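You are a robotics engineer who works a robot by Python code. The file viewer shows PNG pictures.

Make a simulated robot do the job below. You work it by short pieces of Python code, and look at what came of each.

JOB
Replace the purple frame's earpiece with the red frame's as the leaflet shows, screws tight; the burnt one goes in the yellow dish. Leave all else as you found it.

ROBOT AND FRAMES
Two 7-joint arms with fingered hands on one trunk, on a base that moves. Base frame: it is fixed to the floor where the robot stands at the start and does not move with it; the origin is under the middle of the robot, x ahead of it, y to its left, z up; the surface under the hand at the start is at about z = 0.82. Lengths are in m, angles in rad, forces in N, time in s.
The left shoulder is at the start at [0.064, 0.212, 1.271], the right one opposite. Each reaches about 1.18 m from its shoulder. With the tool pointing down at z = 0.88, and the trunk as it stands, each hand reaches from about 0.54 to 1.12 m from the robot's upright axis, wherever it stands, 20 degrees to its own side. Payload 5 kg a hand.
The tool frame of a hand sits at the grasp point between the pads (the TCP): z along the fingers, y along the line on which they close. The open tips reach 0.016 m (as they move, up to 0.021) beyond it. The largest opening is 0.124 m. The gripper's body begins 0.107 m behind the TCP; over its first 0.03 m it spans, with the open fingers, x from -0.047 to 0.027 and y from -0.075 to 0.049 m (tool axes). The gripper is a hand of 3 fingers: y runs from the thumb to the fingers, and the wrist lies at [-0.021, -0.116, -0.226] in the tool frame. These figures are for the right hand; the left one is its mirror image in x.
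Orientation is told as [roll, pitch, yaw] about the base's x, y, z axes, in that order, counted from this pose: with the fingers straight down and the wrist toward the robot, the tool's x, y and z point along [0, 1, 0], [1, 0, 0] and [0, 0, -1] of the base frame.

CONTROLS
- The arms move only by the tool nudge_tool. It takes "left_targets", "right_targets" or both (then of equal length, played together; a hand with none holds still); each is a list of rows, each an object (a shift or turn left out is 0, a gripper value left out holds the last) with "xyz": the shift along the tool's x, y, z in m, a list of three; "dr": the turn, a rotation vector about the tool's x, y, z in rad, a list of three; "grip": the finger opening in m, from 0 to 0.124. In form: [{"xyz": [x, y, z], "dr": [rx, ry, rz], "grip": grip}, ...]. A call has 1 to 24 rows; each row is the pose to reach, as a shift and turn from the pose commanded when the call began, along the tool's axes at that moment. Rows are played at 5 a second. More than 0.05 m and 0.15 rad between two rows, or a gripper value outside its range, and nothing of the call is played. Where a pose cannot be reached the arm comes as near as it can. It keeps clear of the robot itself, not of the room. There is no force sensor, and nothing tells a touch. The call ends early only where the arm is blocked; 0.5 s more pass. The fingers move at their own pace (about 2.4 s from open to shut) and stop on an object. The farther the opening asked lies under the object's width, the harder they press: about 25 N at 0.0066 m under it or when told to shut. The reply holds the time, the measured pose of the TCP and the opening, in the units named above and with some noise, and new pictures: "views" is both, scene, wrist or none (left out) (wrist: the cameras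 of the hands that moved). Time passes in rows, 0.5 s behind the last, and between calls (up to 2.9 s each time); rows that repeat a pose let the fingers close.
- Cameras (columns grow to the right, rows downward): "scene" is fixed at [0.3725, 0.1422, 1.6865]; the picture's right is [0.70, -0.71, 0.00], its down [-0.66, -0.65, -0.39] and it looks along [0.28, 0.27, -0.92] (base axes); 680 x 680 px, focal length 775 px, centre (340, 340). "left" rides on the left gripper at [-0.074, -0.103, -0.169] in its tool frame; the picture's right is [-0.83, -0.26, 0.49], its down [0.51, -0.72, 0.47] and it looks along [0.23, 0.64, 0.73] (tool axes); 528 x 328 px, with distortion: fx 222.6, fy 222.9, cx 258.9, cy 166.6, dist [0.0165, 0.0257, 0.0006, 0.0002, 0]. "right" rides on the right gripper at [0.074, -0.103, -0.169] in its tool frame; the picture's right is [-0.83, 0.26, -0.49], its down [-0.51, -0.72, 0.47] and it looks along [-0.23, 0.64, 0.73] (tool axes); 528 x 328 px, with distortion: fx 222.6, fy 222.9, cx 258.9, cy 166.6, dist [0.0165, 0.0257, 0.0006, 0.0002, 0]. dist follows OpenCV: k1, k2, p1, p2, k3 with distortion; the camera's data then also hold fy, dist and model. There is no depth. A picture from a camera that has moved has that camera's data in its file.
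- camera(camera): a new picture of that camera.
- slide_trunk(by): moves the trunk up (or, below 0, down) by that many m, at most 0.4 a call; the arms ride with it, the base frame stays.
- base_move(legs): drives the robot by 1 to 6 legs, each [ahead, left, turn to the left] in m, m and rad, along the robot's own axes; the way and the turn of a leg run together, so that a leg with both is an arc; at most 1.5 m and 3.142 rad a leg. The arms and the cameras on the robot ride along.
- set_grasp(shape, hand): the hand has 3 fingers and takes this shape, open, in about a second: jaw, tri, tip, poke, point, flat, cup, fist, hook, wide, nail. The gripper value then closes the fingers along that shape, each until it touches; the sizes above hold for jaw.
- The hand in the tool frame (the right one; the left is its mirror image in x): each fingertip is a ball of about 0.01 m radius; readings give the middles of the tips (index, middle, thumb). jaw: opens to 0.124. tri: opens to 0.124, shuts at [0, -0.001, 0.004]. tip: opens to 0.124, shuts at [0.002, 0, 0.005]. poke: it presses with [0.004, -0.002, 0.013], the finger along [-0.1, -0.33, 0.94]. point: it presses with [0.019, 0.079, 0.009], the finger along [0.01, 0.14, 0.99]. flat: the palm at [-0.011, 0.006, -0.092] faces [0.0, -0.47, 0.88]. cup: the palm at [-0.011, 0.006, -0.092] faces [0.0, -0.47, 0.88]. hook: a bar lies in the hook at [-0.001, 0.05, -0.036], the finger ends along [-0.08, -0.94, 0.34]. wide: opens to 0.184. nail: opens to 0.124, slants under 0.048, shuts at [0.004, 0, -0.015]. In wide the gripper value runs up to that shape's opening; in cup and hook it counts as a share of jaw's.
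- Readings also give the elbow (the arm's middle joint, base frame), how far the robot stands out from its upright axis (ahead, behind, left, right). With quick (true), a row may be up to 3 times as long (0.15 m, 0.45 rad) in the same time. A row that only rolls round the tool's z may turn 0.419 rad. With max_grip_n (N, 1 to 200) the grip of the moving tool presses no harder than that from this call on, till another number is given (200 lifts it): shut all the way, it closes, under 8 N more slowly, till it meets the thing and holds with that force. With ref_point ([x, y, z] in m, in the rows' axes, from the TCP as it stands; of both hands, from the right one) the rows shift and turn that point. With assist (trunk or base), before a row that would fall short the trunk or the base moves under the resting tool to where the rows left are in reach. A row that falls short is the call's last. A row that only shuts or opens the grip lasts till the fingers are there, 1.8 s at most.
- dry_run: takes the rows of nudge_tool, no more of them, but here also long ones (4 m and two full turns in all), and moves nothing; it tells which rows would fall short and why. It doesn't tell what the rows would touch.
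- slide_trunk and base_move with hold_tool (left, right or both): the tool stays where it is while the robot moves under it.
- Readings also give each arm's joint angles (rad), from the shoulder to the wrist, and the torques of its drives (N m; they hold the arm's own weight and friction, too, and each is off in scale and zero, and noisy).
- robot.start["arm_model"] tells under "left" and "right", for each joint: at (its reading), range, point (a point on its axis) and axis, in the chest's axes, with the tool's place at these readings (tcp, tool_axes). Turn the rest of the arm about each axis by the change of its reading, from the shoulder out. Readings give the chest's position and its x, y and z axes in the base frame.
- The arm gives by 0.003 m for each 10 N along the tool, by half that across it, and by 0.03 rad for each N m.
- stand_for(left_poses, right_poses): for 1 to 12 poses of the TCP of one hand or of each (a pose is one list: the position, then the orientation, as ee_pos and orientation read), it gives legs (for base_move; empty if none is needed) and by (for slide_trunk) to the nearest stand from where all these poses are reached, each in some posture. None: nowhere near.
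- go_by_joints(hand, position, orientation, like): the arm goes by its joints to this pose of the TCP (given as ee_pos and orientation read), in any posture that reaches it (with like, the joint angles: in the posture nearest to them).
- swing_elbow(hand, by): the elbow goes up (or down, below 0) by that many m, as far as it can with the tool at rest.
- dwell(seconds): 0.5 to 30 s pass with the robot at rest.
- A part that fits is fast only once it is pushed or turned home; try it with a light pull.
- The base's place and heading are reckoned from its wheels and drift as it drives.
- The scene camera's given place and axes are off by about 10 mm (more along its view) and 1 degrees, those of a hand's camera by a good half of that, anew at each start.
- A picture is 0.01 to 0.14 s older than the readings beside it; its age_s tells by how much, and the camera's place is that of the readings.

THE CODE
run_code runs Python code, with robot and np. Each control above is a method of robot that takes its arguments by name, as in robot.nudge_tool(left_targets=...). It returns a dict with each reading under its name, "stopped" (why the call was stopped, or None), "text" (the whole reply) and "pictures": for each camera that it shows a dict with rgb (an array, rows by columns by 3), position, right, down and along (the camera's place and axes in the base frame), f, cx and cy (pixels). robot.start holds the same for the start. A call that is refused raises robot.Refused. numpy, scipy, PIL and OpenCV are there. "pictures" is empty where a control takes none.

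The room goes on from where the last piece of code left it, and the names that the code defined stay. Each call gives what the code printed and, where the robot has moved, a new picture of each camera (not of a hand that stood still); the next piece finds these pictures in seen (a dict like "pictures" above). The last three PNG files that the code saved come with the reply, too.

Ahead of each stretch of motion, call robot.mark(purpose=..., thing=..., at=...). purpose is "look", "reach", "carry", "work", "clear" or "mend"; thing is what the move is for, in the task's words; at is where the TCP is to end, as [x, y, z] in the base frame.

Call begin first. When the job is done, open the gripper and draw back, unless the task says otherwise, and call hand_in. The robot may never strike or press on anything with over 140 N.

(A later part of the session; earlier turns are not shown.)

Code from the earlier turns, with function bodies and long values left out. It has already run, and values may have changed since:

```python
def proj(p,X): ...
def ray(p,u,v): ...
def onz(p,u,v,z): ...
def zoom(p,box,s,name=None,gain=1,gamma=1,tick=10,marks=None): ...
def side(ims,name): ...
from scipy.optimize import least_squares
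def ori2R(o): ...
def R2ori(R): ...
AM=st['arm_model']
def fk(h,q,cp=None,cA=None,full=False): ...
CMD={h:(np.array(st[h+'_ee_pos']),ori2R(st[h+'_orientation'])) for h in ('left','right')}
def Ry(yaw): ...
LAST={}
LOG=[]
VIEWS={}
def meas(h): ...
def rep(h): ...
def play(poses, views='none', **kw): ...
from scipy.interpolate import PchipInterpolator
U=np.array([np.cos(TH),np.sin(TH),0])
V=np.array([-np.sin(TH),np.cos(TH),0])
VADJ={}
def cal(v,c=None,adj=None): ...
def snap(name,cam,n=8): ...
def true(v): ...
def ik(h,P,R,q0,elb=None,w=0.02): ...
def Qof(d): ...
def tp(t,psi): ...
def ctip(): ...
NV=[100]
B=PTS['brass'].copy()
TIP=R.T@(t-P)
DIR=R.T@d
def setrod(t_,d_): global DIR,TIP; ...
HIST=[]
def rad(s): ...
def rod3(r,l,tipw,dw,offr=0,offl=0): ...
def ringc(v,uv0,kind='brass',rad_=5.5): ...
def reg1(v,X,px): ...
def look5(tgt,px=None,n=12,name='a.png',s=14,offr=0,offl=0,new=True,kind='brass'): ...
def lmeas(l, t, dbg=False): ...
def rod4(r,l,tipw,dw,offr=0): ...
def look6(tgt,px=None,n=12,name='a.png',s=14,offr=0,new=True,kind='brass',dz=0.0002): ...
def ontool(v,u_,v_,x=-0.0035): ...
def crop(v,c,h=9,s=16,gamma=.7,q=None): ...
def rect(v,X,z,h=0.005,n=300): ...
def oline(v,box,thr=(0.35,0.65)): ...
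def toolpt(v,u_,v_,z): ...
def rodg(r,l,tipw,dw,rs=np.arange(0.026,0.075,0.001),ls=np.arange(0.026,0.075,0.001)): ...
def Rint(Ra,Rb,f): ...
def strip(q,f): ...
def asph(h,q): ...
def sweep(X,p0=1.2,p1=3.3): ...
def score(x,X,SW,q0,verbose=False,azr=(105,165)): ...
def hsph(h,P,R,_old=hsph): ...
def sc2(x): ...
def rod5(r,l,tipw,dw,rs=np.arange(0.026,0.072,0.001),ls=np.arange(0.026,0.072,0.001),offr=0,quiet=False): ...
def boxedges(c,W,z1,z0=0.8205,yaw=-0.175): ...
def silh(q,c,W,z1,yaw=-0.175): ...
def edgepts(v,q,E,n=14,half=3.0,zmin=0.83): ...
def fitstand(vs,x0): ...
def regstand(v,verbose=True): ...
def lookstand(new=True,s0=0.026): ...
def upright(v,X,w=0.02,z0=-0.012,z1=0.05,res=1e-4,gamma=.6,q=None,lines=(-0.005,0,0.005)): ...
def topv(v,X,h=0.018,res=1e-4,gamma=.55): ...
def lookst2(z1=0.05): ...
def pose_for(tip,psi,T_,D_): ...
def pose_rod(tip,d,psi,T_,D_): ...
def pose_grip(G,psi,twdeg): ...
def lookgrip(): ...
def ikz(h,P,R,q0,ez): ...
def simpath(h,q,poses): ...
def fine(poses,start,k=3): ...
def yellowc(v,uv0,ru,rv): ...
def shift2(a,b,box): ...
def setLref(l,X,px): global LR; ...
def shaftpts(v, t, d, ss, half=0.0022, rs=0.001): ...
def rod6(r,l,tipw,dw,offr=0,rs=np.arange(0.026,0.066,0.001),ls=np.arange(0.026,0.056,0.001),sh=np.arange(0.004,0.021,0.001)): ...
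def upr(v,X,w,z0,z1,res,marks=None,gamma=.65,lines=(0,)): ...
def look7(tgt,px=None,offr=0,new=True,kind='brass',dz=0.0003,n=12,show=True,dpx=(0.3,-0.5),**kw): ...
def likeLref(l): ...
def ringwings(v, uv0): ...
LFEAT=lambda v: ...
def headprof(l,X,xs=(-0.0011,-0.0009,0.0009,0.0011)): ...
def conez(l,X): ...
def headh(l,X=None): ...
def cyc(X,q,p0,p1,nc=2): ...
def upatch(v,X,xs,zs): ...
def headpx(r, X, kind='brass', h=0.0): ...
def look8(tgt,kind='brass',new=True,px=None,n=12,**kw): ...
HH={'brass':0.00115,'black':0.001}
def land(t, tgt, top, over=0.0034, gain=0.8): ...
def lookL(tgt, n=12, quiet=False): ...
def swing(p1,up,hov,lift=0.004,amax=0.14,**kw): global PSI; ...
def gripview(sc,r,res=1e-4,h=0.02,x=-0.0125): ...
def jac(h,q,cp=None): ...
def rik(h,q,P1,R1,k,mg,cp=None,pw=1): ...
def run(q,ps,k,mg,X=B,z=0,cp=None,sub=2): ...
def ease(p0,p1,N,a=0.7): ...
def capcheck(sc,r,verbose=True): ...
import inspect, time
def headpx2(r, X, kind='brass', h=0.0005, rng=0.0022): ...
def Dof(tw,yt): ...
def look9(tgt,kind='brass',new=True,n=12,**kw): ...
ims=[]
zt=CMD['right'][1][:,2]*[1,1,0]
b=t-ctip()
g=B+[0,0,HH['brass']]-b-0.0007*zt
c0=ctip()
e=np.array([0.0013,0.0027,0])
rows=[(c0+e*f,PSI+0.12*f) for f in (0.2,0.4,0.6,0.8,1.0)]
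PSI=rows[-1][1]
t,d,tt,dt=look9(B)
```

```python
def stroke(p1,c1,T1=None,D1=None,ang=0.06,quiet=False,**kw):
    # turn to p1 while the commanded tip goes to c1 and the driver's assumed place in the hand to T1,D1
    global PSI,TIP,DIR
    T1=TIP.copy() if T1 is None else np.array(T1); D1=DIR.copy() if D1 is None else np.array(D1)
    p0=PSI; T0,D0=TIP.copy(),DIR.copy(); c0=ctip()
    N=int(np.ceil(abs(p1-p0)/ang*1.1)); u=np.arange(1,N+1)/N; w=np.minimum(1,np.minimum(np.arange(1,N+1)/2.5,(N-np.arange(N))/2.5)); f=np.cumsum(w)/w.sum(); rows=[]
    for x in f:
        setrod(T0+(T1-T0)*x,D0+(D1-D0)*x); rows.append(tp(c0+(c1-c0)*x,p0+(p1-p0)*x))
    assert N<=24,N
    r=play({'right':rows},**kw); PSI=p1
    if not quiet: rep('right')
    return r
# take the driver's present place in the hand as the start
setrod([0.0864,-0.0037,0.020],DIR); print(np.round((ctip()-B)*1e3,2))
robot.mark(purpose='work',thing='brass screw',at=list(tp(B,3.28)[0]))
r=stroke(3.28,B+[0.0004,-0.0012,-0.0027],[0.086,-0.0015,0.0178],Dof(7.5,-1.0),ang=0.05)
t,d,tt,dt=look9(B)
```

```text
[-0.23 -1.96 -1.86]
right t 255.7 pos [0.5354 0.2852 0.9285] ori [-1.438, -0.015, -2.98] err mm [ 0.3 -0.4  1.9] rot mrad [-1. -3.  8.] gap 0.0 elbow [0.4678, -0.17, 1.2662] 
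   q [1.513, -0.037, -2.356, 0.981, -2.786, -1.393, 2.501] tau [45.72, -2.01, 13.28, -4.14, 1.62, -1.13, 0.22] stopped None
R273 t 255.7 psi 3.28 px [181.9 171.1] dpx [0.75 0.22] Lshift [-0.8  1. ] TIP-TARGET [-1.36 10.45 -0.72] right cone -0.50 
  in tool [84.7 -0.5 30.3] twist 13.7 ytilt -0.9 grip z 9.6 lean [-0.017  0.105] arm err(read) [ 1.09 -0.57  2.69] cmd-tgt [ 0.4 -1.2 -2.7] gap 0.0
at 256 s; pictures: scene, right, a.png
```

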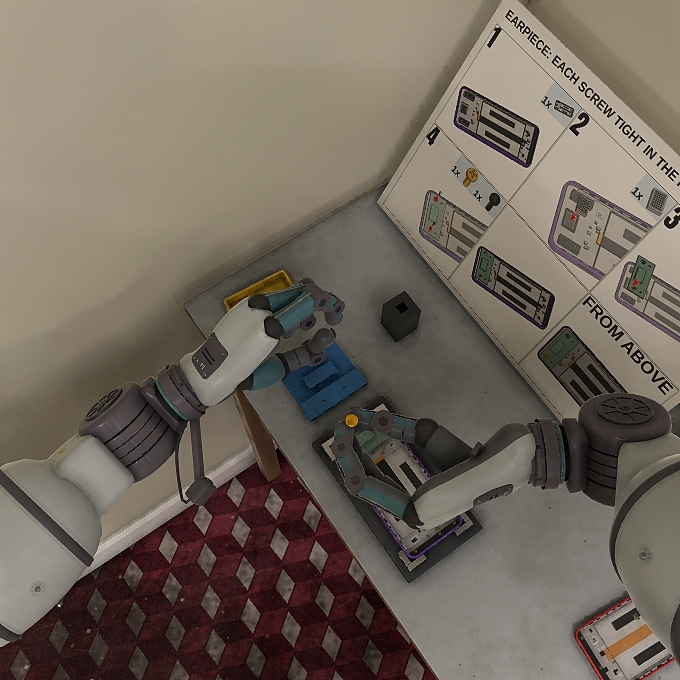

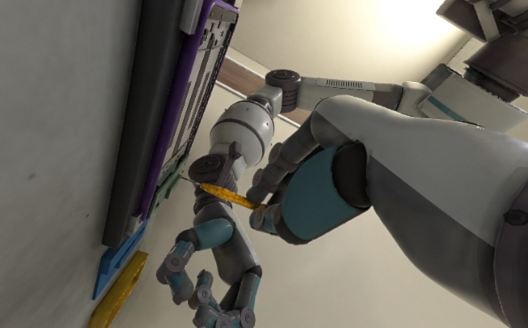

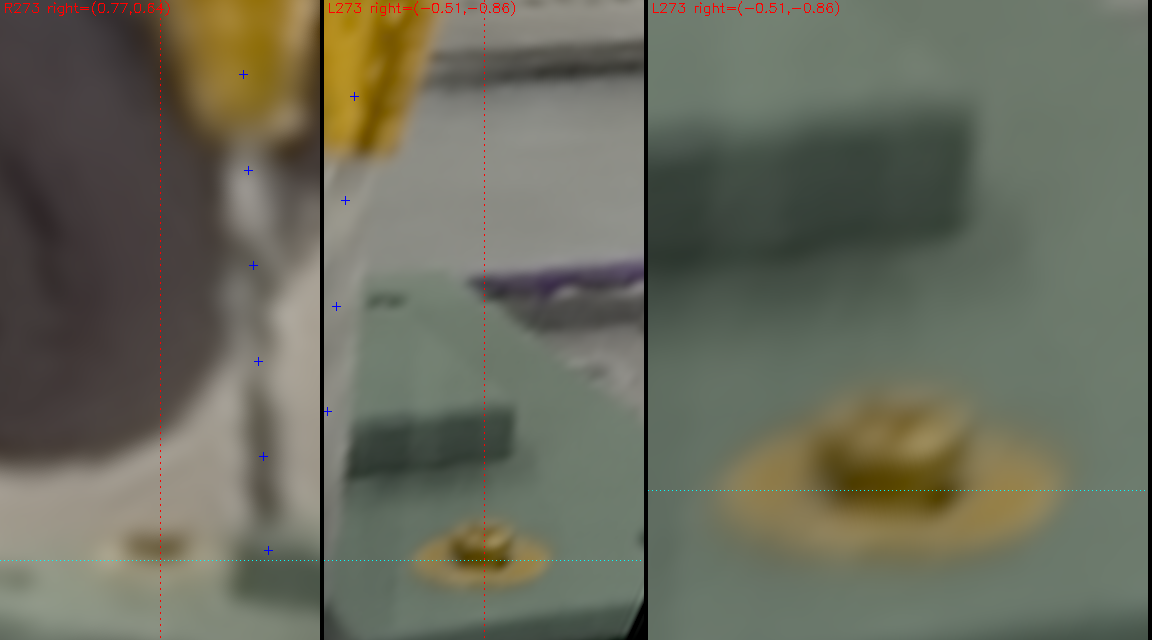

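```python
last=None
for x in LOG:
    if 'right_shape' not in x: continue
    if x['t']>210: break
    key=(x['right_shape'],round(x['right_finger_gap'],3),tuple(np.round(x['right_ee_pos'],2)))
    if key!=last: print(x['t'],x['right_shape'],x['right_finger_gap'],np.round(x['right_ee_pos'],3).tolist(),np.round(x['right_orientation'],2).tolist(),np.round(np.array(x['right_fingertips'])*1e3).astype(int).tolist())
    last=key
print(AM['right']['range'])
P,R,pts,axs=fk('right',np.array(LAST['right_joint angles']),full=True); print(np.round((pts-P)@R,3),np.round(axs@R,2))
```

```text
0.0 jaw 0.1239 [0.651, 0.047, 1.012] [0.0, 0.0, -0.0] [[9, 72, 4], [-16, 73, 5], [0, -73, 2]]
0.9 tri 0.124 [0.651, 0.047, 1.012] [0.0, 0.0, -0.0] [[13, 72, 4], [-12, 72, 4], [0, -73, 2]]
2.6 tri 0.0592 [0.65, 0.21, 0.99] [-0.0, 0.0, 0.44] [[12, 38, 5], [-13, 39, 4], [1, -38, 3]]
4.7 tri 0.0389 [0.702, 0.361, 0.972] [0.0, 0.0, 1.2] [[13, 30, 6], [-14, 30, 5], [0, -31, 4]]
6.0 tri 0.0317 [0.692, 0.356, 0.903] [0.0, 0.0, 1.2] [[12, 26, 6], [-11, 25, 4], [0, -26, 3]]
8.1 tri 0.0 [0.692, 0.355, 0.904] [0.0, 0.0, 1.2] [[11, 2, 3], [-13, 3, 3], [1, -8, 2]]
9.2 tri 0.0568 [0.693, 0.356, 0.905] [0.0, 0.0, 1.2] [[12, 39, 5], [-12, 40, 5], [0, -41, 4]]
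13.8 tri 0.0569 [0.704, 0.353, 0.919] [0.0, 0.0, 1.2] [[12, 39, 5], [-12, 40, 5], [0, -41, 4]]
14.8 tip 0.1135 [0.703, 0.353, 0.919] [0.0, 0.0, 1.2] [[1, 67, 4], [-13, -4, -55], [0, -71, 3]]
22.8 tip 0.0228 [0.694, 0.36, 0.912] [0.0, 0.0, 1.2] [[2, 22, 5], [-13, -5, -58], [0, -23, 3]]
30.8 tip 0.004 [0.694, 0.359, 0.912] [0.0, 0.0, 1.2] [[8, 8, 5], [-13, -5, -66], [-3, -12, 1]]
36.2 tip 0.0019 [0.686, 0.362, 0.913] [0.01, 0.01, 1.2] [[5, -1, 2], [-13, -4, -60], [-2, -14, 2]]
40.3 tip 0.0407 [0.695, 0.36, 0.911] [0.0, 0.0, 1.2] [[1, 30, 5], [-13, -4, -57], [0, -31, 4]]
51.2 tip 0.0407 [0.648, 0.368, 0.912] [-1.04, 0.0, 1.4] [[1, 30, 5], [-13, -4, -57], [0, -31, 4]]
52.1 tri 0.1116 [0.648, 0.368, 0.912] [-1.04, 0.0, 1.4] [[12, 68, 5], [-14, 65, 5], [0, -71, 2]]
57.5 tri 0.0299 [0.69, 0.36, 0.906] [-1.04, 0.0, 1.4] [[12, 24, 6], [-12, 25, 5], [0, -26, 4]]
64.0 tri 0.0019 [0.689, 0.359, 0.906] [-1.04, 0.0, 1.4] [[13, 12, 4], [-12, 10, 5], [1, -12, 4]]
68.1 tri 0.0026 [0.689, 0.358, 0.936] [-1.04, -0.0, 1.4] [[12, 12, 5], [-12, 9, 5], [0, -12, 4]]
75.7 tri 0.0003 [0.69, 0.359, 0.972] [-1.04, 0.0, 1.4] [[12, 7, 4], [-13, 2, 4], [2, -1, 1]]
80.2 tri 0.0003 [0.688, 0.348, 0.964] [0.02, 0.18, 1.31] [[13, 6, 3], [-13, 2, 3], [2, -1, 1]]
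85.0 tri 0.0003 [0.527, 0.305, 0.934] [0.01, 0.18, -1.0] [[13, 6, 3], [-13, 2, 3], [2, -1, 1]]
86.1 tri 0.0003 [0.528, 0.305, 0.927] [0.01, 0.18, -1.0] [[13, 6, 3], [-13, 2, 3], [2, -1, 1]]
86.8 tri 0.0003 [0.53, 0.304, 0.927] [0.01, 0.18, -1.0] [[13, 6, 3], [-13, 2, 3], [2, -1, 1]]
87.9 tri 0.0003 [0.531, 0.303, 0.924] [0.01, 0.18, -1.0] [[13, 6, 3], [-13, 2, 3], [2, -1, 1]]
92.0 tri 0.0003 [0.523, 0.288, 0.925] [0.02, 0.18, 0.6] [[13, 6, 3], [-13, 1, 1], [2, -1, 1]]
92.9 tri 0.0003 [0.523, 0.288, 0.928] [0.01, 0.18, 0.6] [[13, 6, 3], [-13, 1, 1], [2, -1, 1]]
96.3 tri 0.0003 [0.53, 0.304, 0.928] [0.02, 0.18, -1.0] [[13, 6, 3], [-13, 1, 1], [2, -1, 1]]
98.9 tri 0.0003 [0.527, 0.306, 0.924] [0.04, 0.2, -0.99] [[13, 6, 3], [-13, 1, 1], [2, -1, 1]]
99.9 tri 0.0003 [0.526, 0.303, 0.924] [0.05, 0.2, -0.99] [[13, 6, 3], [-13, 1, 1], [2, -1, 1]]
102.8 tri 0.0003 [0.522, 0.297, 0.923] [0.05, 0.2, -0.2] [[13, 6, 3], [-13, 1, 1], [2, -1, 1]]
107.8 tri 0.0003 [0.537, 0.283, 0.922] [0.05, 0.2, 1.71] [[13, 6, 3], [-13, 1, 1], [1, -1, 1]]
108.7 tri 0.0003 [0.538, 0.282, 0.93] [0.05, 0.2, 1.7] [[13, 6, 3], [-13, 1, 1], [1, -1, 1]]
111.0 tri 0.0003 [0.687, 0.346, 0.964] [0.06, 0.2, 1.2] [[13, 6, 3], [-13, 1, 1], [1, -1, 1]]
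113.3 tri 0.0003 [0.688, 0.343, 0.908] [0.06, 0.2, 1.21] [[13, 6, 3], [-13, 1, 1], [1, -1, 0]]
115.2 tri 0.0525 [0.688, 0.345, 0.906] [0.06, 0.2, 1.2] [[12, 35, 5], [-13, 35, 5], [0, -36, 4]]
118.4 tri 0.0503 [0.706, 0.368, 0.926] [-1.12, 0.19, 1.43] [[12, 35, 5], [-13, 35, 5], [0, -36, 4]]
120.0 tri 0.0229 [0.71, 0.372, 0.924] [-1.11, 0.25, 1.44] [[12, 19, 4], [-12, 20, 4], [0, -19, 3]]
121.7 tri 0.0039 [0.709, 0.373, 0.923] [-1.11, 0.25, 1.44] [[12, 10, 5], [-13, 9, 4], [0, -14, 3]]
122.9 tri 0.0039 [0.715, 0.376, 0.945] [-1.11, 0.25, 1.44] [[12, 10, 5], [-13, 9, 4], [0, -14, 3]]
130.2 tri 0.0017 [0.709, 0.377, 0.944] [-1.11, 0.25, 1.44] [[12, 10, 5], [-12, 9, 5], [0, -13, 4]]
133.8 tri 0.002 [0.633, 0.337, 0.936] [-1.3, -0.04, 1.49] [[14, 9, 5], [-13, 9, 5], [0, -13, 4]]
135.7 tri 0.002 [0.534, 0.296, 0.932] [-1.25, -0.04, 1.33] [[14, 9, 5], [-13, 9, 5], [0, -13, 4]]
136.4 tri 0.0015 [0.534, 0.295, 0.931] [-1.28, -0.05, 1.34] [[14, 9, 5], [-12, 9, 4], [0, -13, 4]]
136.9 tri 0.0015 [0.532, 0.296, 0.931] [-1.28, -0.05, 1.34] [[14, 9, 5], [-12, 9, 4], [0, -13, 4]]
140.3 tri 0.0016 [0.531, 0.293, 0.928] [-1.29, -0.07, 2.3] [[13, 9, 6], [-12, 9, 4], [0, -13, 3]]
147.9 tri 0.0 [0.533, 0.297, 0.93] [-1.28, -0.07, 1.35] [[12, 6, 4], [-13, 1, 2], [1, -5, 1]]
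148.8 nail 0.1133 [0.533, 0.297, 0.93] [-1.28, -0.07, 1.35] [[3, 66, 5], [-13, -5, -56], [0, -65, 4]]
151.9 nail 0.0256 [0.628, 0.216, 0.906] [-0.35, -0.24, 0.27] [[4, 23, -14], [-12, -4, -56], [3, -23, -17]]
155.9 nail 0.0215 [0.668, 0.181, 0.829] [-0.0, -0.0, -0.16] [[5, 20, -14], [-12, -5, -57], [3, -23, -16]]
156.7 nail 0.0208 [0.67, 0.181, 0.815] [-0.0, -0.0, -0.16] [[5, 20, -14], [-12, -5, -57], [4, -21, -16]]
158.0 nail 0.0027 [0.67, 0.182, 0.814] [-0.0, -0.0, -0.16] [[6, 9, -15], [-13, -6, -61], [3, -14, -19]]
159.3 nail 0.0 [0.67, 0.181, 0.839] [-0.0, -0.0, -0.16] [[12, 6, -15], [-12, -2, -71], [2, -12, -17]]
160.4 nail 0.0 [0.668, 0.182, 0.819] [-0.0, -0.0, -0.16] [[9, 8, -14], [-12, -2, -71], [3, -11, -17]]
165.7 nail 0.0 [0.543, 0.293, 0.96] [-1.55, -0.01, 1.31] [[7, 8, -14], [-13, -3, -72], [4, -13, -16]]
166.9 nail 0.0002 [0.543, 0.293, 0.942] [-1.46, -0.0, 1.3] [[7, 8, -14], [-13, -3, -72], [4, -13, -16]]
168.2 nail 0.0002 [0.543, 0.296, 0.939] [-1.44, -0.02, 1.32] [[6, 8, -16], [-13, -3, -72], [4, -13, -15]]
172.0 nail 0.0007 [0.541, 0.301, 0.935] [-1.45, -0.04, 2.28] [[6, 8, -16], [-13, -3, -72], [3, -14, -16]]
178.4 nail 0.0004 [0.54, 0.302, 0.935] [-1.45, -0.04, 2.28] [[6, 8, -14], [-13, -3, -72], [4, -13, -16]]
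185.7 nail 0.0001 [0.699, 0.359, 0.976] [-1.39, -0.01, 1.86] [[6, 8, -14], [-13, -3, -72], [4, -13, -16]]
187.1 nail 0.0001 [0.699, 0.362, 0.94] [-1.37, -0.02, 1.87] [[6, 8, -14], [-13, -3, -72], [4, -13, -16]]
188.1 nail 0.0002 [0.699, 0.362, 0.934] [-1.37, -0.02, 1.87] [[6, 8, -15], [-13, -3, -72], [1, -13, -16]]
189.0 nail 0.0004 [0.698, 0.363, 0.938] [-1.37, -0.02, 1.87] [[6, 8, -15], [-13, -3, -72], [2, -14, -16]]
190.4 nail 0.0004 [0.698, 0.361, 0.933] [-1.37, -0.02, 1.87] [[6, 8, -15], [-13, -3, -72], [2, -14, -16]]
191.6 nail 0.0006 [0.697, 0.359, 0.918] [-1.37, -0.02, 1.87] [[6, 8, -14], [-13, -3, -72], [2, -14, -16]]
193.2 nail 0.0297 [0.698, 0.361, 0.916] [-1.37, -0.02, 1.87] [[4, 26, -14], [-13, -5, -57], [2, -26, -17]]
194.1 tri 0.1166 [0.698, 0.361, 0.916] [-1.38, -0.02, 1.87] [[11, 70, 5], [-13, 67, 4], [0, -69, 3]]
196.5 tri 0.026 [0.691, 0.354, 0.915] [-1.51, 0.0, 2.42] [[12, 21, 5], [-14, 20, 5], [0, -22, 3]]
197.8 tri 0.0041 [0.69, 0.355, 0.914] [-1.51, 0.0, 2.42] [[13, 10, 5], [-12, 9, 5], [0, -16, 4]]
199.3 tri 0.0041 [0.69, 0.355, 0.972] [-1.52, 0.0, 2.42] [[12, 10, 5], [-12, 9, 4], [1, -13, 3]]
202.7 tri 0.0034 [0.69, 0.354, 0.972] [-1.51, 0.0, 2.42] [[12, 10, 5], [-12, 9, 4], [0, -14, 4]]
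205.4 tri 0.0035 [0.689, 0.354, 0.971] [-1.51, 0.0, 2.42] [[12, 10, 5], [-12, 9, 4], [0, -14, 3]]
206.9 tri 0.0042 [0.639, 0.333, 0.978] [-1.5, -0.0, 2.01] [[12, 10, 5], [-12, 9, 4], [0, -14, 3]]
208.9 tri 0.0042 [0.532, 0.296, 0.944] [-1.48, -0.0, 1.3] [[12, 9, 5], [-12, 10, 5], [0, -14, 3]]
[[-1.15192, 2.96706], [-0.40143, 2.56563], [-2.56563, 2.56563], [0.03491, 2.51327], [-2.86234, 2.86234], [-2.00713, 2.00713], [-3.00197, 3.00197]]
[[-0.392  0.599 -0.378]
 [-0.381  0.613 -0.46 ]
 [-0.355  0.472 -0.474]
 [-0.275  0.145 -0.479]
 [-0.198  0.041 -0.411]
 [-0.021 -0.116 -0.226]
 [-0.021 -0.083 -0.182]] [[ 0.13  0.16 -0.98]
 [ 0.97  0.16  0.16]
 [ 0.18 -0.98 -0.1 ]
 [-0.79 -0.2   0.58]
 [ 0.59 -0.52  0.62]
 [ 0.8   0.48 -0.36]
 [ 0.    0.6   0.8 ]]
at 256 s; pictures: none, as the robot has not moved
```

```python
snap('S273','scene',12); print(LAST['right_fingertips'],LAST['right_finger_gap'])
P,R=true('R273'); W=P+np.array(VIEWS['R273']['tips'])@R.T; rodp=np.array([t-s*d for s in (0,0.075,0.087,0.099,0.113)])
a=zoom(VIEWS['L273'],(330,20,528,328),3.2,gamma=.7,tick=20,marks=proj(cal('L273'),np.vstack([W,rodp])))
b_=zoom(VIEWS['S273'],(315,390,395,480),9,gamma=.7,marks=proj(cal('S273'),np.vstack([W,rodp])))
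side([a,b_],'a.png'); capcheck('S273','R273')
side([upr(v,B,0.003,-0.001,0.004,2e-5,None,gamma=0.8,lines=()) for v in ('L248','L256','L261','L263','L269','L273')],'b.png')
for v in ('L248','L249','L256','L257','L261','L262','L263','L266','L269','L270','L273'): headh(v)
```

```text
[[0.0114, 0.0081, 0.0052], [-0.0116, 0.009, 0.0042], [0.0004, -0.0132, 0.0043]] 0.0
S273 cap - mean of hubs (y,z) [1.8 5.8] hubs [27.3 -6.4] [-31.3  -5.5]
L248 dark band -0.44..0.68  yellow -1.44..1.70 cone [32.17  0.64]
L249 dark band -0.28..0.68  yellow -1.36..1.72 cone [24.63  0.06]
L256 dark band -0.44..0.72  yellow -1.46..1.80 cone [27.42 -2.23]
L257 dark band -0.40..0.82  yellow -1.52..1.82 cone [25.52  0.95]
L261 dark band -0.40..0.78  yellow -1.46..1.84 cone [24.38 -1.17]
L262 dark band -0.40..0.80  yellow -1.46..1.86 cone [30.51 -1.13]
L263 dark band -0.42..0.74  yellow -1.46..1.84 cone [27.02 -0.34]
L266 dark band -0.42..0.78  yellow -1.52..1.88 cone [27.38  1.26]
L269 dark band -0.42..0.90  yellow -1.50..1.86 cone [23.69 -1.7 ]
L270 dark band -0.40..0.82  yellow -1.50..1.92 cone [25.56 -1.31]
L273 dark band -0.40..0.80  yellow -1.52..2.00 cone [23.04 -3.81]
at 256 s; pictures: a.png, b.png
```

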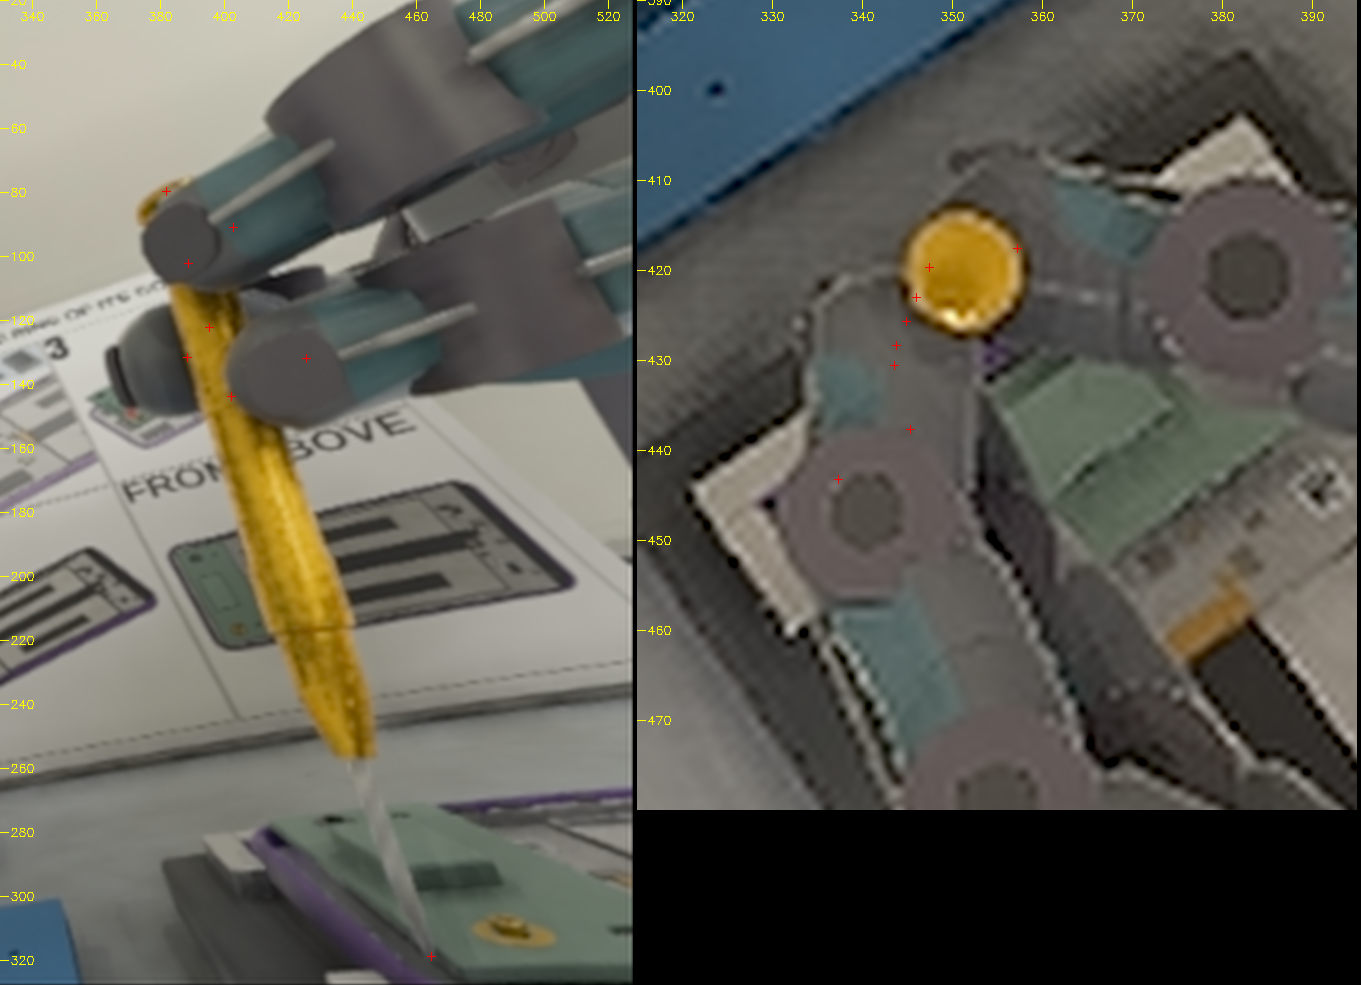

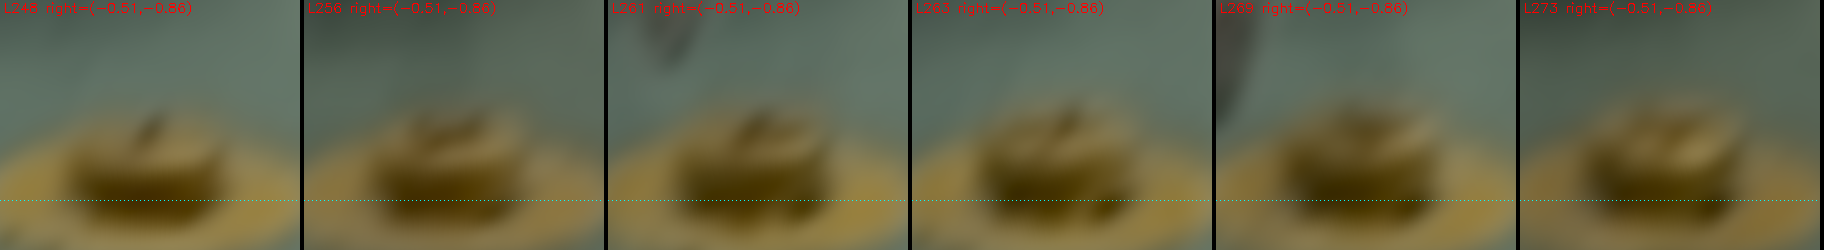

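```python
ql=cal('L273'); qs=cal('S273'); qr=cal('R273')
a=zoom(VIEWS['L273'],(430,285,510,328),12,gamma=.8,tick=5)
b_=zoom(VIEWS['R273'],(165,160,215,200),12,gamma=.7,tick=5,marks=proj(qr,np.array([B,B+0.01*V,B+0.005*V])))
side([a,b_],'a.png')
for px in ((464.5,316.5),(465,318)):
    X=onz(ql,*px,B[2]); print(px,np.round((X-B)*1e3,1),'U,V',np.round([(X-B)@U*1e3,(X-B)@V*1e3],1),proj(qr,X))
for px in ((452,306),(470,322),(480,324),(420,282)):
    X=onz(ql,*px,B[2]); print('edge',px,'U,V',np.round([(X-B)@U*1e3,(X-B)@V*1e3],1))
print(U,V)
```

```text
(464.5, 316.5) [-1.4 10.1  0. ] U,V [-3.1  9.7] [180.1783 176.4259]
(465, 318) [-2.5 10.8  0. ] U,V [-4.3 10.2] [180.5511 176.0648]
edge (452, 306) U,V [6.8 9.2]
edge (470, 322) U,V [-7.5 10.2]
edge (480, 324) U,V [-9.1  8.2]
edge (420, 282) U,V [41.8  9.1]
[ 0.9847 -0.1741  0.    ] [0.1741 0.9847 0.    ]
at 256 s; pictures: a.png
```

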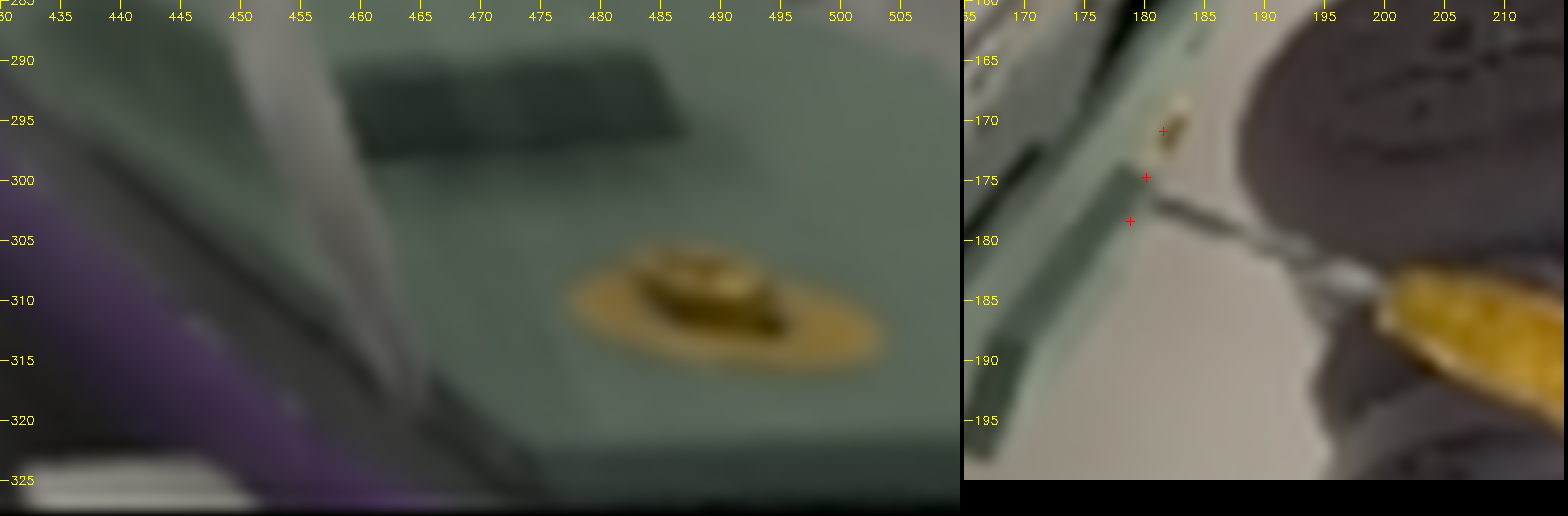

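```python
q0=np.array(LAST['right_joint angles']); rg=np.array(AM['right']['range'])
dnow=Dof(15,-1)
res=[]
for yaw0 in (0,0.8,1.6,2.4):
  for mode in (0,1):
    def f(q):
        P,R,pts,_=fk('right',q,full=True); dz=(R@dnow)[2]; tilt=max(0,0.93+R[2,2]) # z within ~21 deg of straight down
        u=(P-np.array([0.665,0.08,0.835]))
        return np.r_[30*dz,30*tilt,200*u[2],8*u[0],3*u[1],(q-q0)*np.array([1,1,1,1,.6,.6,.6])*0.3,2*max(0,0.4-abs(q[5]))]
    qi,_=ik('right',np.array([0.665,0.08,0.835]),Ry(yaw0),q0 if mode==0 else q0*np.array([1,1,1,1,0,-1,0]))
    s=least_squares(f,np.clip(qi,rg[:,0]+.06,rg[:,1]-.06),bounds=(rg[:,0]+.05,rg[:,1]-.05)); P,R,pts,_=fk('right',s.x,full=True)
    print(yaw0,mode,'cost %.2f'%s.cost,np.round(s.x,2),np.round(P,3),np.round(R2ori(R),2),'elbow',np.round(pts[3],2))
print(q0)
```

```text
0 0 cost 0.11 [ 1.53  0.36 -2.06  1.36 -1.18  0.39  2.95] [0.666 0.089 0.835] [0.26 0.02 0.98] elbow [ 0.45 -0.35  1.29]
0 1 cost 0.11 [ 1.53  0.36 -2.06  1.36 -1.18  0.39  2.95] [0.666 0.089 0.835] [0.26 0.02 0.98] elbow [ 0.45 -0.35  1.29]
0.8 0 cost 0.11 [ 1.72  0.28 -2.51  1.57 -0.8  -0.38  2.95] [0.665 0.084 0.835] [ 0.27 -0.27  0.69] elbow [ 0.47 -0.32  1.36]
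0.8 1 cost 0.11 [ 1.72  0.28 -2.51  1.57 -0.8  -0.38  2.95] [0.665 0.084 0.835] [ 0.27 -0.27  0.69] elbow [ 0.47 -0.32  1.36]
1.6 0 cost 0.11 [ 1.53  0.36 -2.06  1.36 -1.18  0.39  2.95] [0.666 0.089 0.835] [0.26 0.02 0.98] elbow [ 0.45 -0.35  1.29]
1.6 1 cost 0.11 [ 1.53  0.36 -2.06  1.36 -1.18  0.39  2.95] [0.666 0.089 0.835] [0.26 0.02 0.98] elbow [ 0.45 -0.35  1.29]
2.4 0 cost 0.11 [ 1.53  0.36 -2.06  1.36 -1.18  0.39  2.95] [0.666 0.089 0.835] [0.26 0.02 0.98] elbow [ 0.45 -0.35  1.29]
2.4 1 cost 0.11 [ 1.53  0.36 -2.06  1.36 -1.18  0.39  2.95] [0.666 0.089 0.835] [0.26 0.02 0.98] elbow [ 0.45 -0.35  1.29]
[ 1.513 -0.037 -2.356  0.981 -2.786 -1.393  2.501]
at 256 s; pictures: none, as the robot has not moved
```

```python
P,R=true('R273'); t0=onz(ql,464.5,319,B[2]-0.0008); print('tip',np.round((t0-B)*1e3,1))
# cap centre from the scene camera, relative to the middle finger's hub
a_,px_=capcheck('S273','R273'); dr=ray(qs,*px_[0]); o=qs['position']; 
bb=dr@(o-t0); s_=-bb-np.sqrt(bb*bb-((o-t0)@(o-t0)-0.111**2)); capw=o+s_*dr; d0=(t0-capw)/0.111
print('cap in tool',np.round(R.T@(capw-P)*1e3,1),'tip in tool',np.round(R.T@(t0-P)*1e3,1),'tw,yt',np.degrees(np.arcsin((R.T@d0)[[2,1]])))
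for k in (269,270):
    a_,px_=capcheck('S%d'%k,'R%d'%k,False); P_,R_=true('R%d'%k); t_=B+[h for h in HIST if h[1]=='R%d'%k][-1][5]; dr=ray(cal('S%d'%k),*px_[0]); bb=dr@(o-t_); s_=-bb-np.sqrt(bb*bb-((o-t_)@(o-t_)-0.111**2)); print(k,'cap in tool',np.round(R_.T@(o+s_*dr-P_)*1e3,1))
Tm=R.T@(t0-P); setrod(Tm,DIR); b=t0-ctip(); print('bias',np.round(b*1e3,2))
robot.mark(purpose='mend',thing='screwdriver',at=list(CMD['right'][0]))
c0=ctip(); D0=DIR.copy(); rows=[tp(c0+[0,0,0.0045],PSI)]
spot=B-0.003*U+0.005*V; g=spot-np.r_[b[:2],0.002]
setrod(Tm,Dof(10,-1)); rows.append(tp((c0+g*3)/4+[0,0,0.004],PSI)); setrod(Tm,Dof(11,-1)); rows+=[tp(g+[0,0,z],PSI) for z in (0.002,0.0002,-0.0012)]
r=play({'right':rows}); rep('right')
def views3(n=10):
    NV[0]+=1; k=NV[0]+100; r,l,s=['%s%d'%(c,k) for c in 'RLS']; snap(r,'right',n); snap(l,'left',n); snap(s,'scene',6); VADJ[r]=np.zeros(6); likeLref(l); return r,l,s
r_,l_,s_=views3()
side([zoom(VIEWS[l_],(350,60,528,328),3.2,gamma=.7,tick=20),zoom(VIEWS[s_],(325,395,385,460),9,gamma=.7)],'a.png'); capcheck(s_,r_)
```

```text
tip [-1.3 10.5 -0.8]
S273 cap - mean of hubs (y,z) [1.8 5.8] hubs [27.3 -6.4] [-31.3  -5.5]
cap in tool [-22.3  -1.3   0.9] tip in tool [84.8 -0.6 30.3] tw,yt [15.333  0.345]
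269 cap in tool [-22.3  -0.8   1.4]
270 cap in tool [-22.2  -0.5   1.6]
bias [ 1.11 -0.57  2.28]
right t 256.9 pos [0.5343 0.2862 0.9292] ori [-1.376, -0.022, -2.984] err mm [0.8 0.3 1.7] rot mrad [-3.  4.  5.] gap 0.0 elbow [0.4715, -0.1719, 1.2823] 
   q [1.541, -0.031, -2.354, 1.023, -2.812, -1.344, 2.553] tau [45.35, -1.55, 11.44, -4.69, 1.51, -0.7, 0.32] stopped None
S274 cap - mean of hubs (y,z) [ 5.31 12.78] hubs [27.8 -7.3] [-38.9 -19.8]
at 257 s; pictures: scene, right, a.png
```

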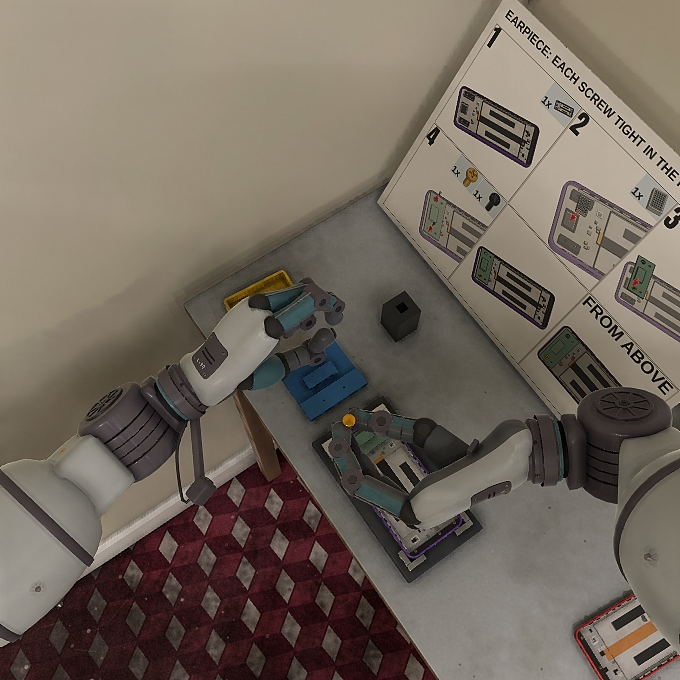

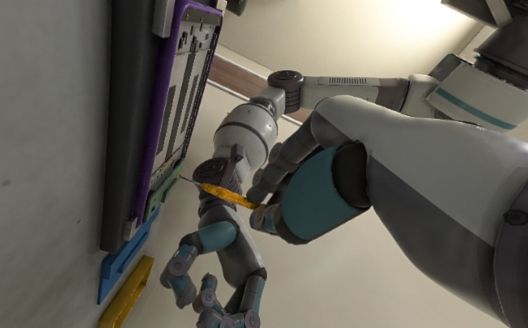

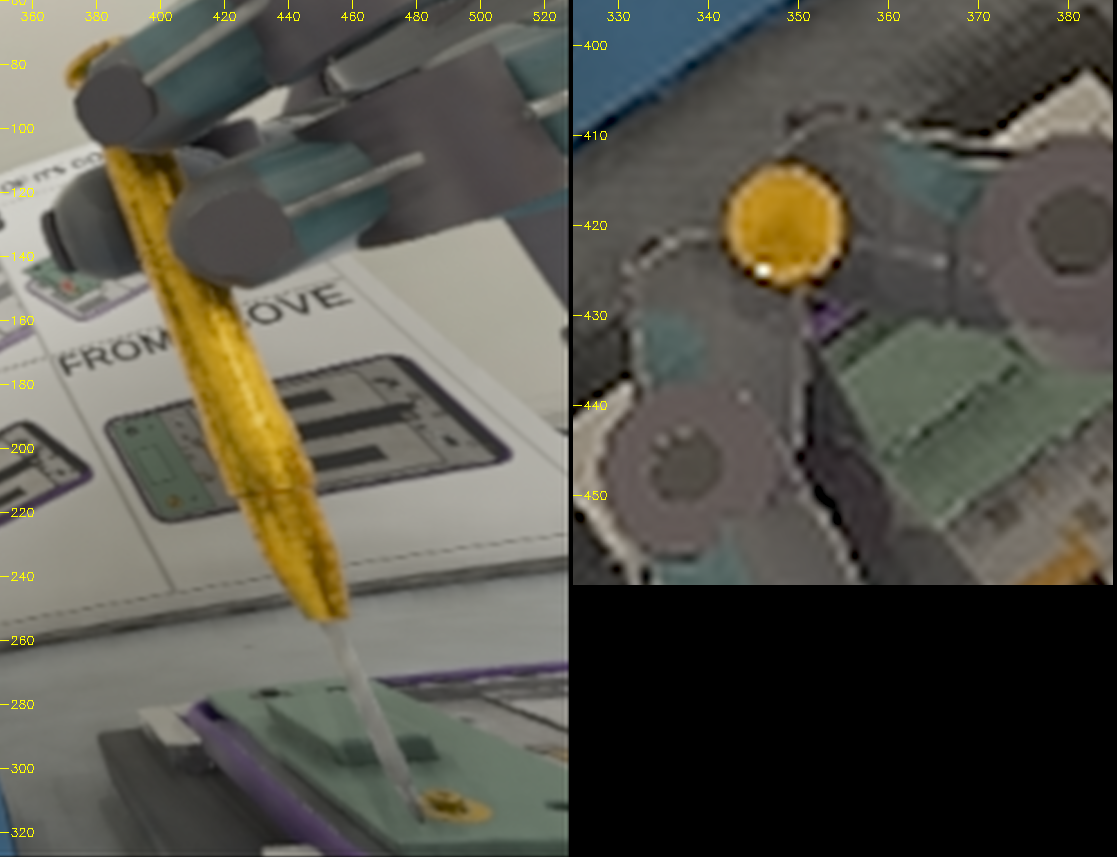

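```python
c0=ctip(); T0=TIP.copy(); D0=DIR.copy(); T1=np.array([0.0874,-0.0006,0.0175]); D1=Dof(8,-1)
rows=[tp(c0+[0,0,-0.0013],PSI)]
for f in np.arange(1,13)/12:
    setrod(T0+(T1-T0)*f,D0+(D1-D0)*f); rows.append(tp(c0+[0,0,-0.0015-0.0004*f],PSI))
r=play({'right':rows}); rep('right')
r_,l_,s_=views3()
side([zoom(VIEWS[l_],(350,60,528,328),3.2,gamma=.7,tick=20),zoom(VIEWS[s_],(325,395,385,460),9,gamma=.7)],'a.png')
def rodLS(r_,l_,s_,px,z):
    P,R=true(r_); t0=onz(cal(l_),*px,z); a_,px_=capcheck(s_,r_,False); qs=cal(s_); dr=ray(qs,*px_[0]); o=qs['position']
    bb=dr@(o-t0); capw=o+(-bb-np.sqrt(bb*bb-((o-t0)@(o-t0)-0.111**2)))*dr; d0=(t0-capw)/0.111
    print('tip-B',np.round((t0-B)*1e3,1),'cap in tool',np.round(R.T@(capw-P)*1e3,1),'tip in tool',np.round(R.T@(t0-P)*1e3,1),'tw,yt',np.degrees(np.arcsin((R.T@d0)[[2,1]]))); return R.T@(t0-P),R.T@d0
```

```text
right t 260.0 pos [0.5321 0.2951 0.929 ] ori [-1.431, -0.021, -2.981] err mm [-0.1  0.9  3.4] rot mrad [-1.  3.  7.] gap 0.0015 elbow [0.4658, -0.1703, 1.2594] 
   q [1.494, -0.033, -2.311, 0.981, -2.831, -1.374, 2.534] tau [42.86, -1.45, 11.31, -3.03, 1.01, -0.13, 0.38] stopped None
at 260 s; pictures: scene, right, a.png
```

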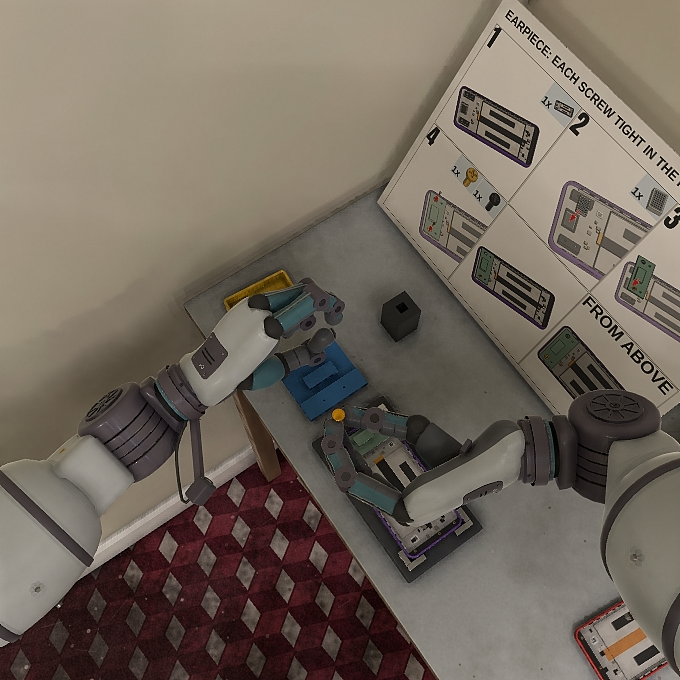

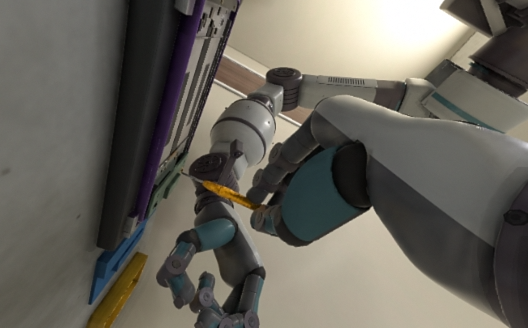

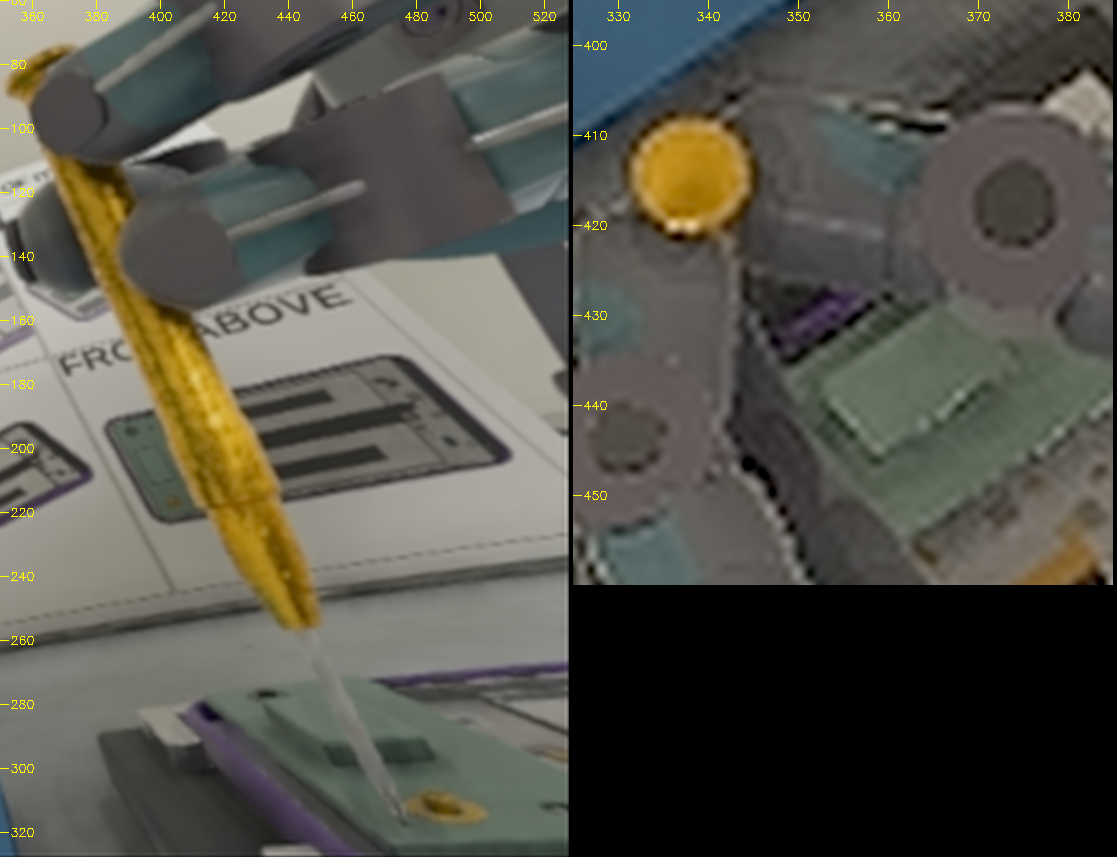

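```python
Tm,Dm=rodLS(r_,l_,s_,(477,317.5),B[2])
print(LAST['right_fingertips'])
# plan: lift, swing back in yaw while drifting toward the free bench, then turn the fingers down
q0=np.array(LAST['right_joint angles']); Pc,Rc=CMD['right']
def Rof(psi,tw): return Ry(psi)@Qof(Dof(tw,0))
def plan_lay(yawE,PE):
    K_=[(Pc,3.28,8),(Pc+[0.005,-0.005,0.025],3.2,8),(np.array([0.56,0.25,0.965]),2.4,4),(np.array([0.60,0.19,0.955]),1.5,14),(np.array([0.635,0.15,0.92]),0.8,48),(PE+[0,0,0.02],yawE,84)]
    X=np.array([np.r_[p,a,np.radians(w)] for p,a,w in K_]); dd=np.hypot(np.diff(X[:,3]),np.diff(X[:,4]))/0.125; dd=np.maximum(dd,np.linalg.norm(np.diff(X[:,:3],axis=0),axis=1)/0.012); s=np.r_[0,np.cumsum(dd)]; f=PchipInterpolator(s,X)
    N=int(s[-1]*1.1); u=np.arange(1,N+1)/N; e=0.8*u+0.2*(3*u*u-2*u**3)
    return [(x[:3],Rof(x[3],np.degrees(x[4])),None) for x in f(e*s[-1])]
rows=plan_lay(0.3,np.array([0.66,0.13,0.835])); o_,qe=simpath('right',q0,rows); print(len(rows))
for x,o in zip(rows,o_): print(np.round(x[0],3),np.round(o,2), 'tipz %.3f'%(x[0]+x[1]@Tm)[2])
```

```text
tip-B [-2.4  6.1  0. ] cap in tool [-24.6  -0.8   4.6] tip in tool [85.7 -2.3 17.1] tw,yt [ 6.4708 -0.7353]
[[0.0121, 0.0073, 0.0048], [-0.0126, 0.0086, 0.0048], [-0.0011, -0.0127, 0.0029]]
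32
[0.534 0.293 0.936] [ 0.05  1.27  1.52 -0.   -2.3   1.05 -2.82 -1.3   2.51  0.  ] tipz 0.849
[0.536 0.291 0.946] [ 0.06  1.28  1.54  0.02 -2.29  1.1  -2.8  -1.26  2.51  0.  ] tipz 0.859
[0.538 0.288 0.951] [ 0.06  1.29  1.55  0.05 -2.28  1.15 -2.79 -1.21  2.5   0.  ] tipz 0.864
[0.54  0.285 0.955] [ 0.06  1.29  1.55  0.09 -2.27  1.22 -2.76 -1.13  2.48  0.  ] tipz 0.868
[0.543 0.281 0.958] [ 0.06  1.29  1.55  0.14 -2.24  1.3  -2.72 -1.02  2.44  0.  ] tipz 0.871
[0.546 0.275 0.96 ] [ 0.06  1.28  1.53  0.21 -2.2   1.4  -2.67 -0.88  2.38  0.  ] tipz 0.873
[0.549 0.269 0.962] [ 0.06  1.27  1.49  0.28 -2.13  1.5  -2.61 -0.73  2.29  0.  ] tipz 0.875
[0.553 0.262 0.964] [ 0.06  1.24  1.42  0.36 -2.03  1.59 -2.54 -0.57  2.18  0.  ] tipz 0.877
[0.557 0.255 0.965] [ 0.06  1.2   1.3   0.42 -1.89  1.67 -2.48 -0.4   2.05  0.  ] tipz 0.878
[0.561 0.249 0.965] [ 0.06  1.14  1.14  0.47 -1.71  1.73 -2.46 -0.24  1.92  0.  ] tipz 0.878
[0.566 0.241 0.965] [ 0.06  1.08  0.94  0.48 -1.48  1.78 -2.5  -0.06  1.83  0.  ] tipz 0.878
[0.571 0.233 0.964] [ 0.06  1.02  0.73  0.45 -1.25  1.83 -2.61  0.1   1.8   0.  ] tipz 0.877
[0.577 0.224 0.963] [ 0.07  0.97  0.55  0.38 -1.07  1.86 -2.75  0.25  1.81  0.  ] tipz 0.876
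[0.582 0.215 0.961] [ 0.07  0.94  0.4   0.28 -0.92  1.89 -2.86  0.37  1.78  0.  ] tipz 0.874
[0.588 0.206 0.959] [ 0.08  0.91  0.22  0.1  -0.72  1.9  -2.86  0.48  1.55  0.  ] tipz 0.872
[0.594 0.198 0.957] [ 0.08  0.91  0.06 -0.14 -0.53  1.91 -2.86  0.56  1.28  0.  ] tipz 0.870
[0.6   0.19  0.955] [ 0.09  0.94 -0.07 -0.4  -0.37  1.9  -2.86  0.6   1.    0.01] tipz 0.868
[0.605 0.184 0.953] [ 0.08  0.94 -0.07 -0.4  -0.35  1.89 -2.86  0.55  1.04  0.25] tipz 0.866
[0.61  0.178 0.949] [ 0.07  0.94 -0.07 -0.4  -0.33  1.88 -2.86  0.53  1.1   0.51] tipz 0.863
[0.615 0.172 0.945] [ 0.07  0.94 -0.06 -0.4  -0.3   1.87 -2.86  0.53  1.17  0.76] tipz 0.860
[0.62  0.166 0.94 ] [ 0.07  0.94 -0.05 -0.4  -0.27  1.87 -2.86  0.55  1.26  0.99] tipz 0.857
[0.624 0.161 0.935] [ 0.07  0.94 -0.03 -0.4  -0.24  1.87 -2.86  0.6   1.37  1.2 ] tipz 0.855
[0.629 0.156 0.929] [ 0.06  0.94 -0.   -0.4  -0.21  1.86 -2.86  0.66  1.49  1.38] tipz 0.853
[0.633 0.152 0.923] [ 0.05  0.94  0.03 -0.4  -0.17  1.85 -2.86  0.73  1.61  1.52] tipz 0.851
[0.637 0.148 0.917] [ 0.05  0.94  0.06 -0.4  -0.14  1.84 -2.86  0.8   1.73  1.63] tipz 0.849
[0.641 0.145 0.909] [ 0.04  0.94  0.1  -0.4  -0.11  1.82 -2.86  0.86  1.85  1.7 ] tipz 0.847
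[0.645 0.141 0.901] [ 0.04  0.94  0.14 -0.4  -0.08  1.8  -2.86  0.92  1.98  1.74] tipz 0.844
[0.648 0.139 0.893] [ 0.08  0.98  0.66  0.09 -0.71  1.63 -2.86  1.37  3.    1.13] tipz 0.841
[0.651 0.136 0.883] [ 0.07  0.97  0.61  0.05 -0.62  1.62 -2.86  1.35  3.    1.14] tipz 0.838
[0.654 0.134 0.874] [ 0.06  0.96  0.57  0.02 -0.54  1.6  -2.86  1.32  3.    1.14] tipz 0.835
[0.657 0.132 0.864] [ 0.04  0.95  0.52 -0.02 -0.46  1.59 -2.86  1.29  3.    1.13] tipz 0.832
[0.66  0.13  0.855] [ 0.03  0.94  0.48 -0.06 -0.38  1.57 -2.86  1.26  3.    1.11] tipz 0.829
at 260 s; pictures: none, as the robot has not moved
```

```python
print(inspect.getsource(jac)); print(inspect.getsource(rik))
def L_at(t_): return [x for x in LOG if 'right_shape' in x and abs(x['t']-t_)<0.06][-1]
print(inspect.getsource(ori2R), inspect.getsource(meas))
```

```text
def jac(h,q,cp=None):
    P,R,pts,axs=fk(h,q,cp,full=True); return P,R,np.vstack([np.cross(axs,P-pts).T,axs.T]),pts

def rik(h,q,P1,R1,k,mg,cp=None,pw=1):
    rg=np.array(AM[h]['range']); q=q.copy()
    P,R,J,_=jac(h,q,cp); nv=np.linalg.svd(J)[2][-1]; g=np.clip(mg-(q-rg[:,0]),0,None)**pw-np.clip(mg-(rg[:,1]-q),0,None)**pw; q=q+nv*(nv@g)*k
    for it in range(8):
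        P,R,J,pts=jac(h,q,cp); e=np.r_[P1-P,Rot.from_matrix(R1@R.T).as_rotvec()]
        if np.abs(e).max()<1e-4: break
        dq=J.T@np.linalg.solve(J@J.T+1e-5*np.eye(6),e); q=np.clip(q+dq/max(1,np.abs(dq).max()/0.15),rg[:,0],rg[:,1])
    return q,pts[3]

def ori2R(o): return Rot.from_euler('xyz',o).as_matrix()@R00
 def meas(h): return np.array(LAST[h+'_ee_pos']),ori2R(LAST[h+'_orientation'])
at 260 s; pictures: none, as the robot has not moved
```

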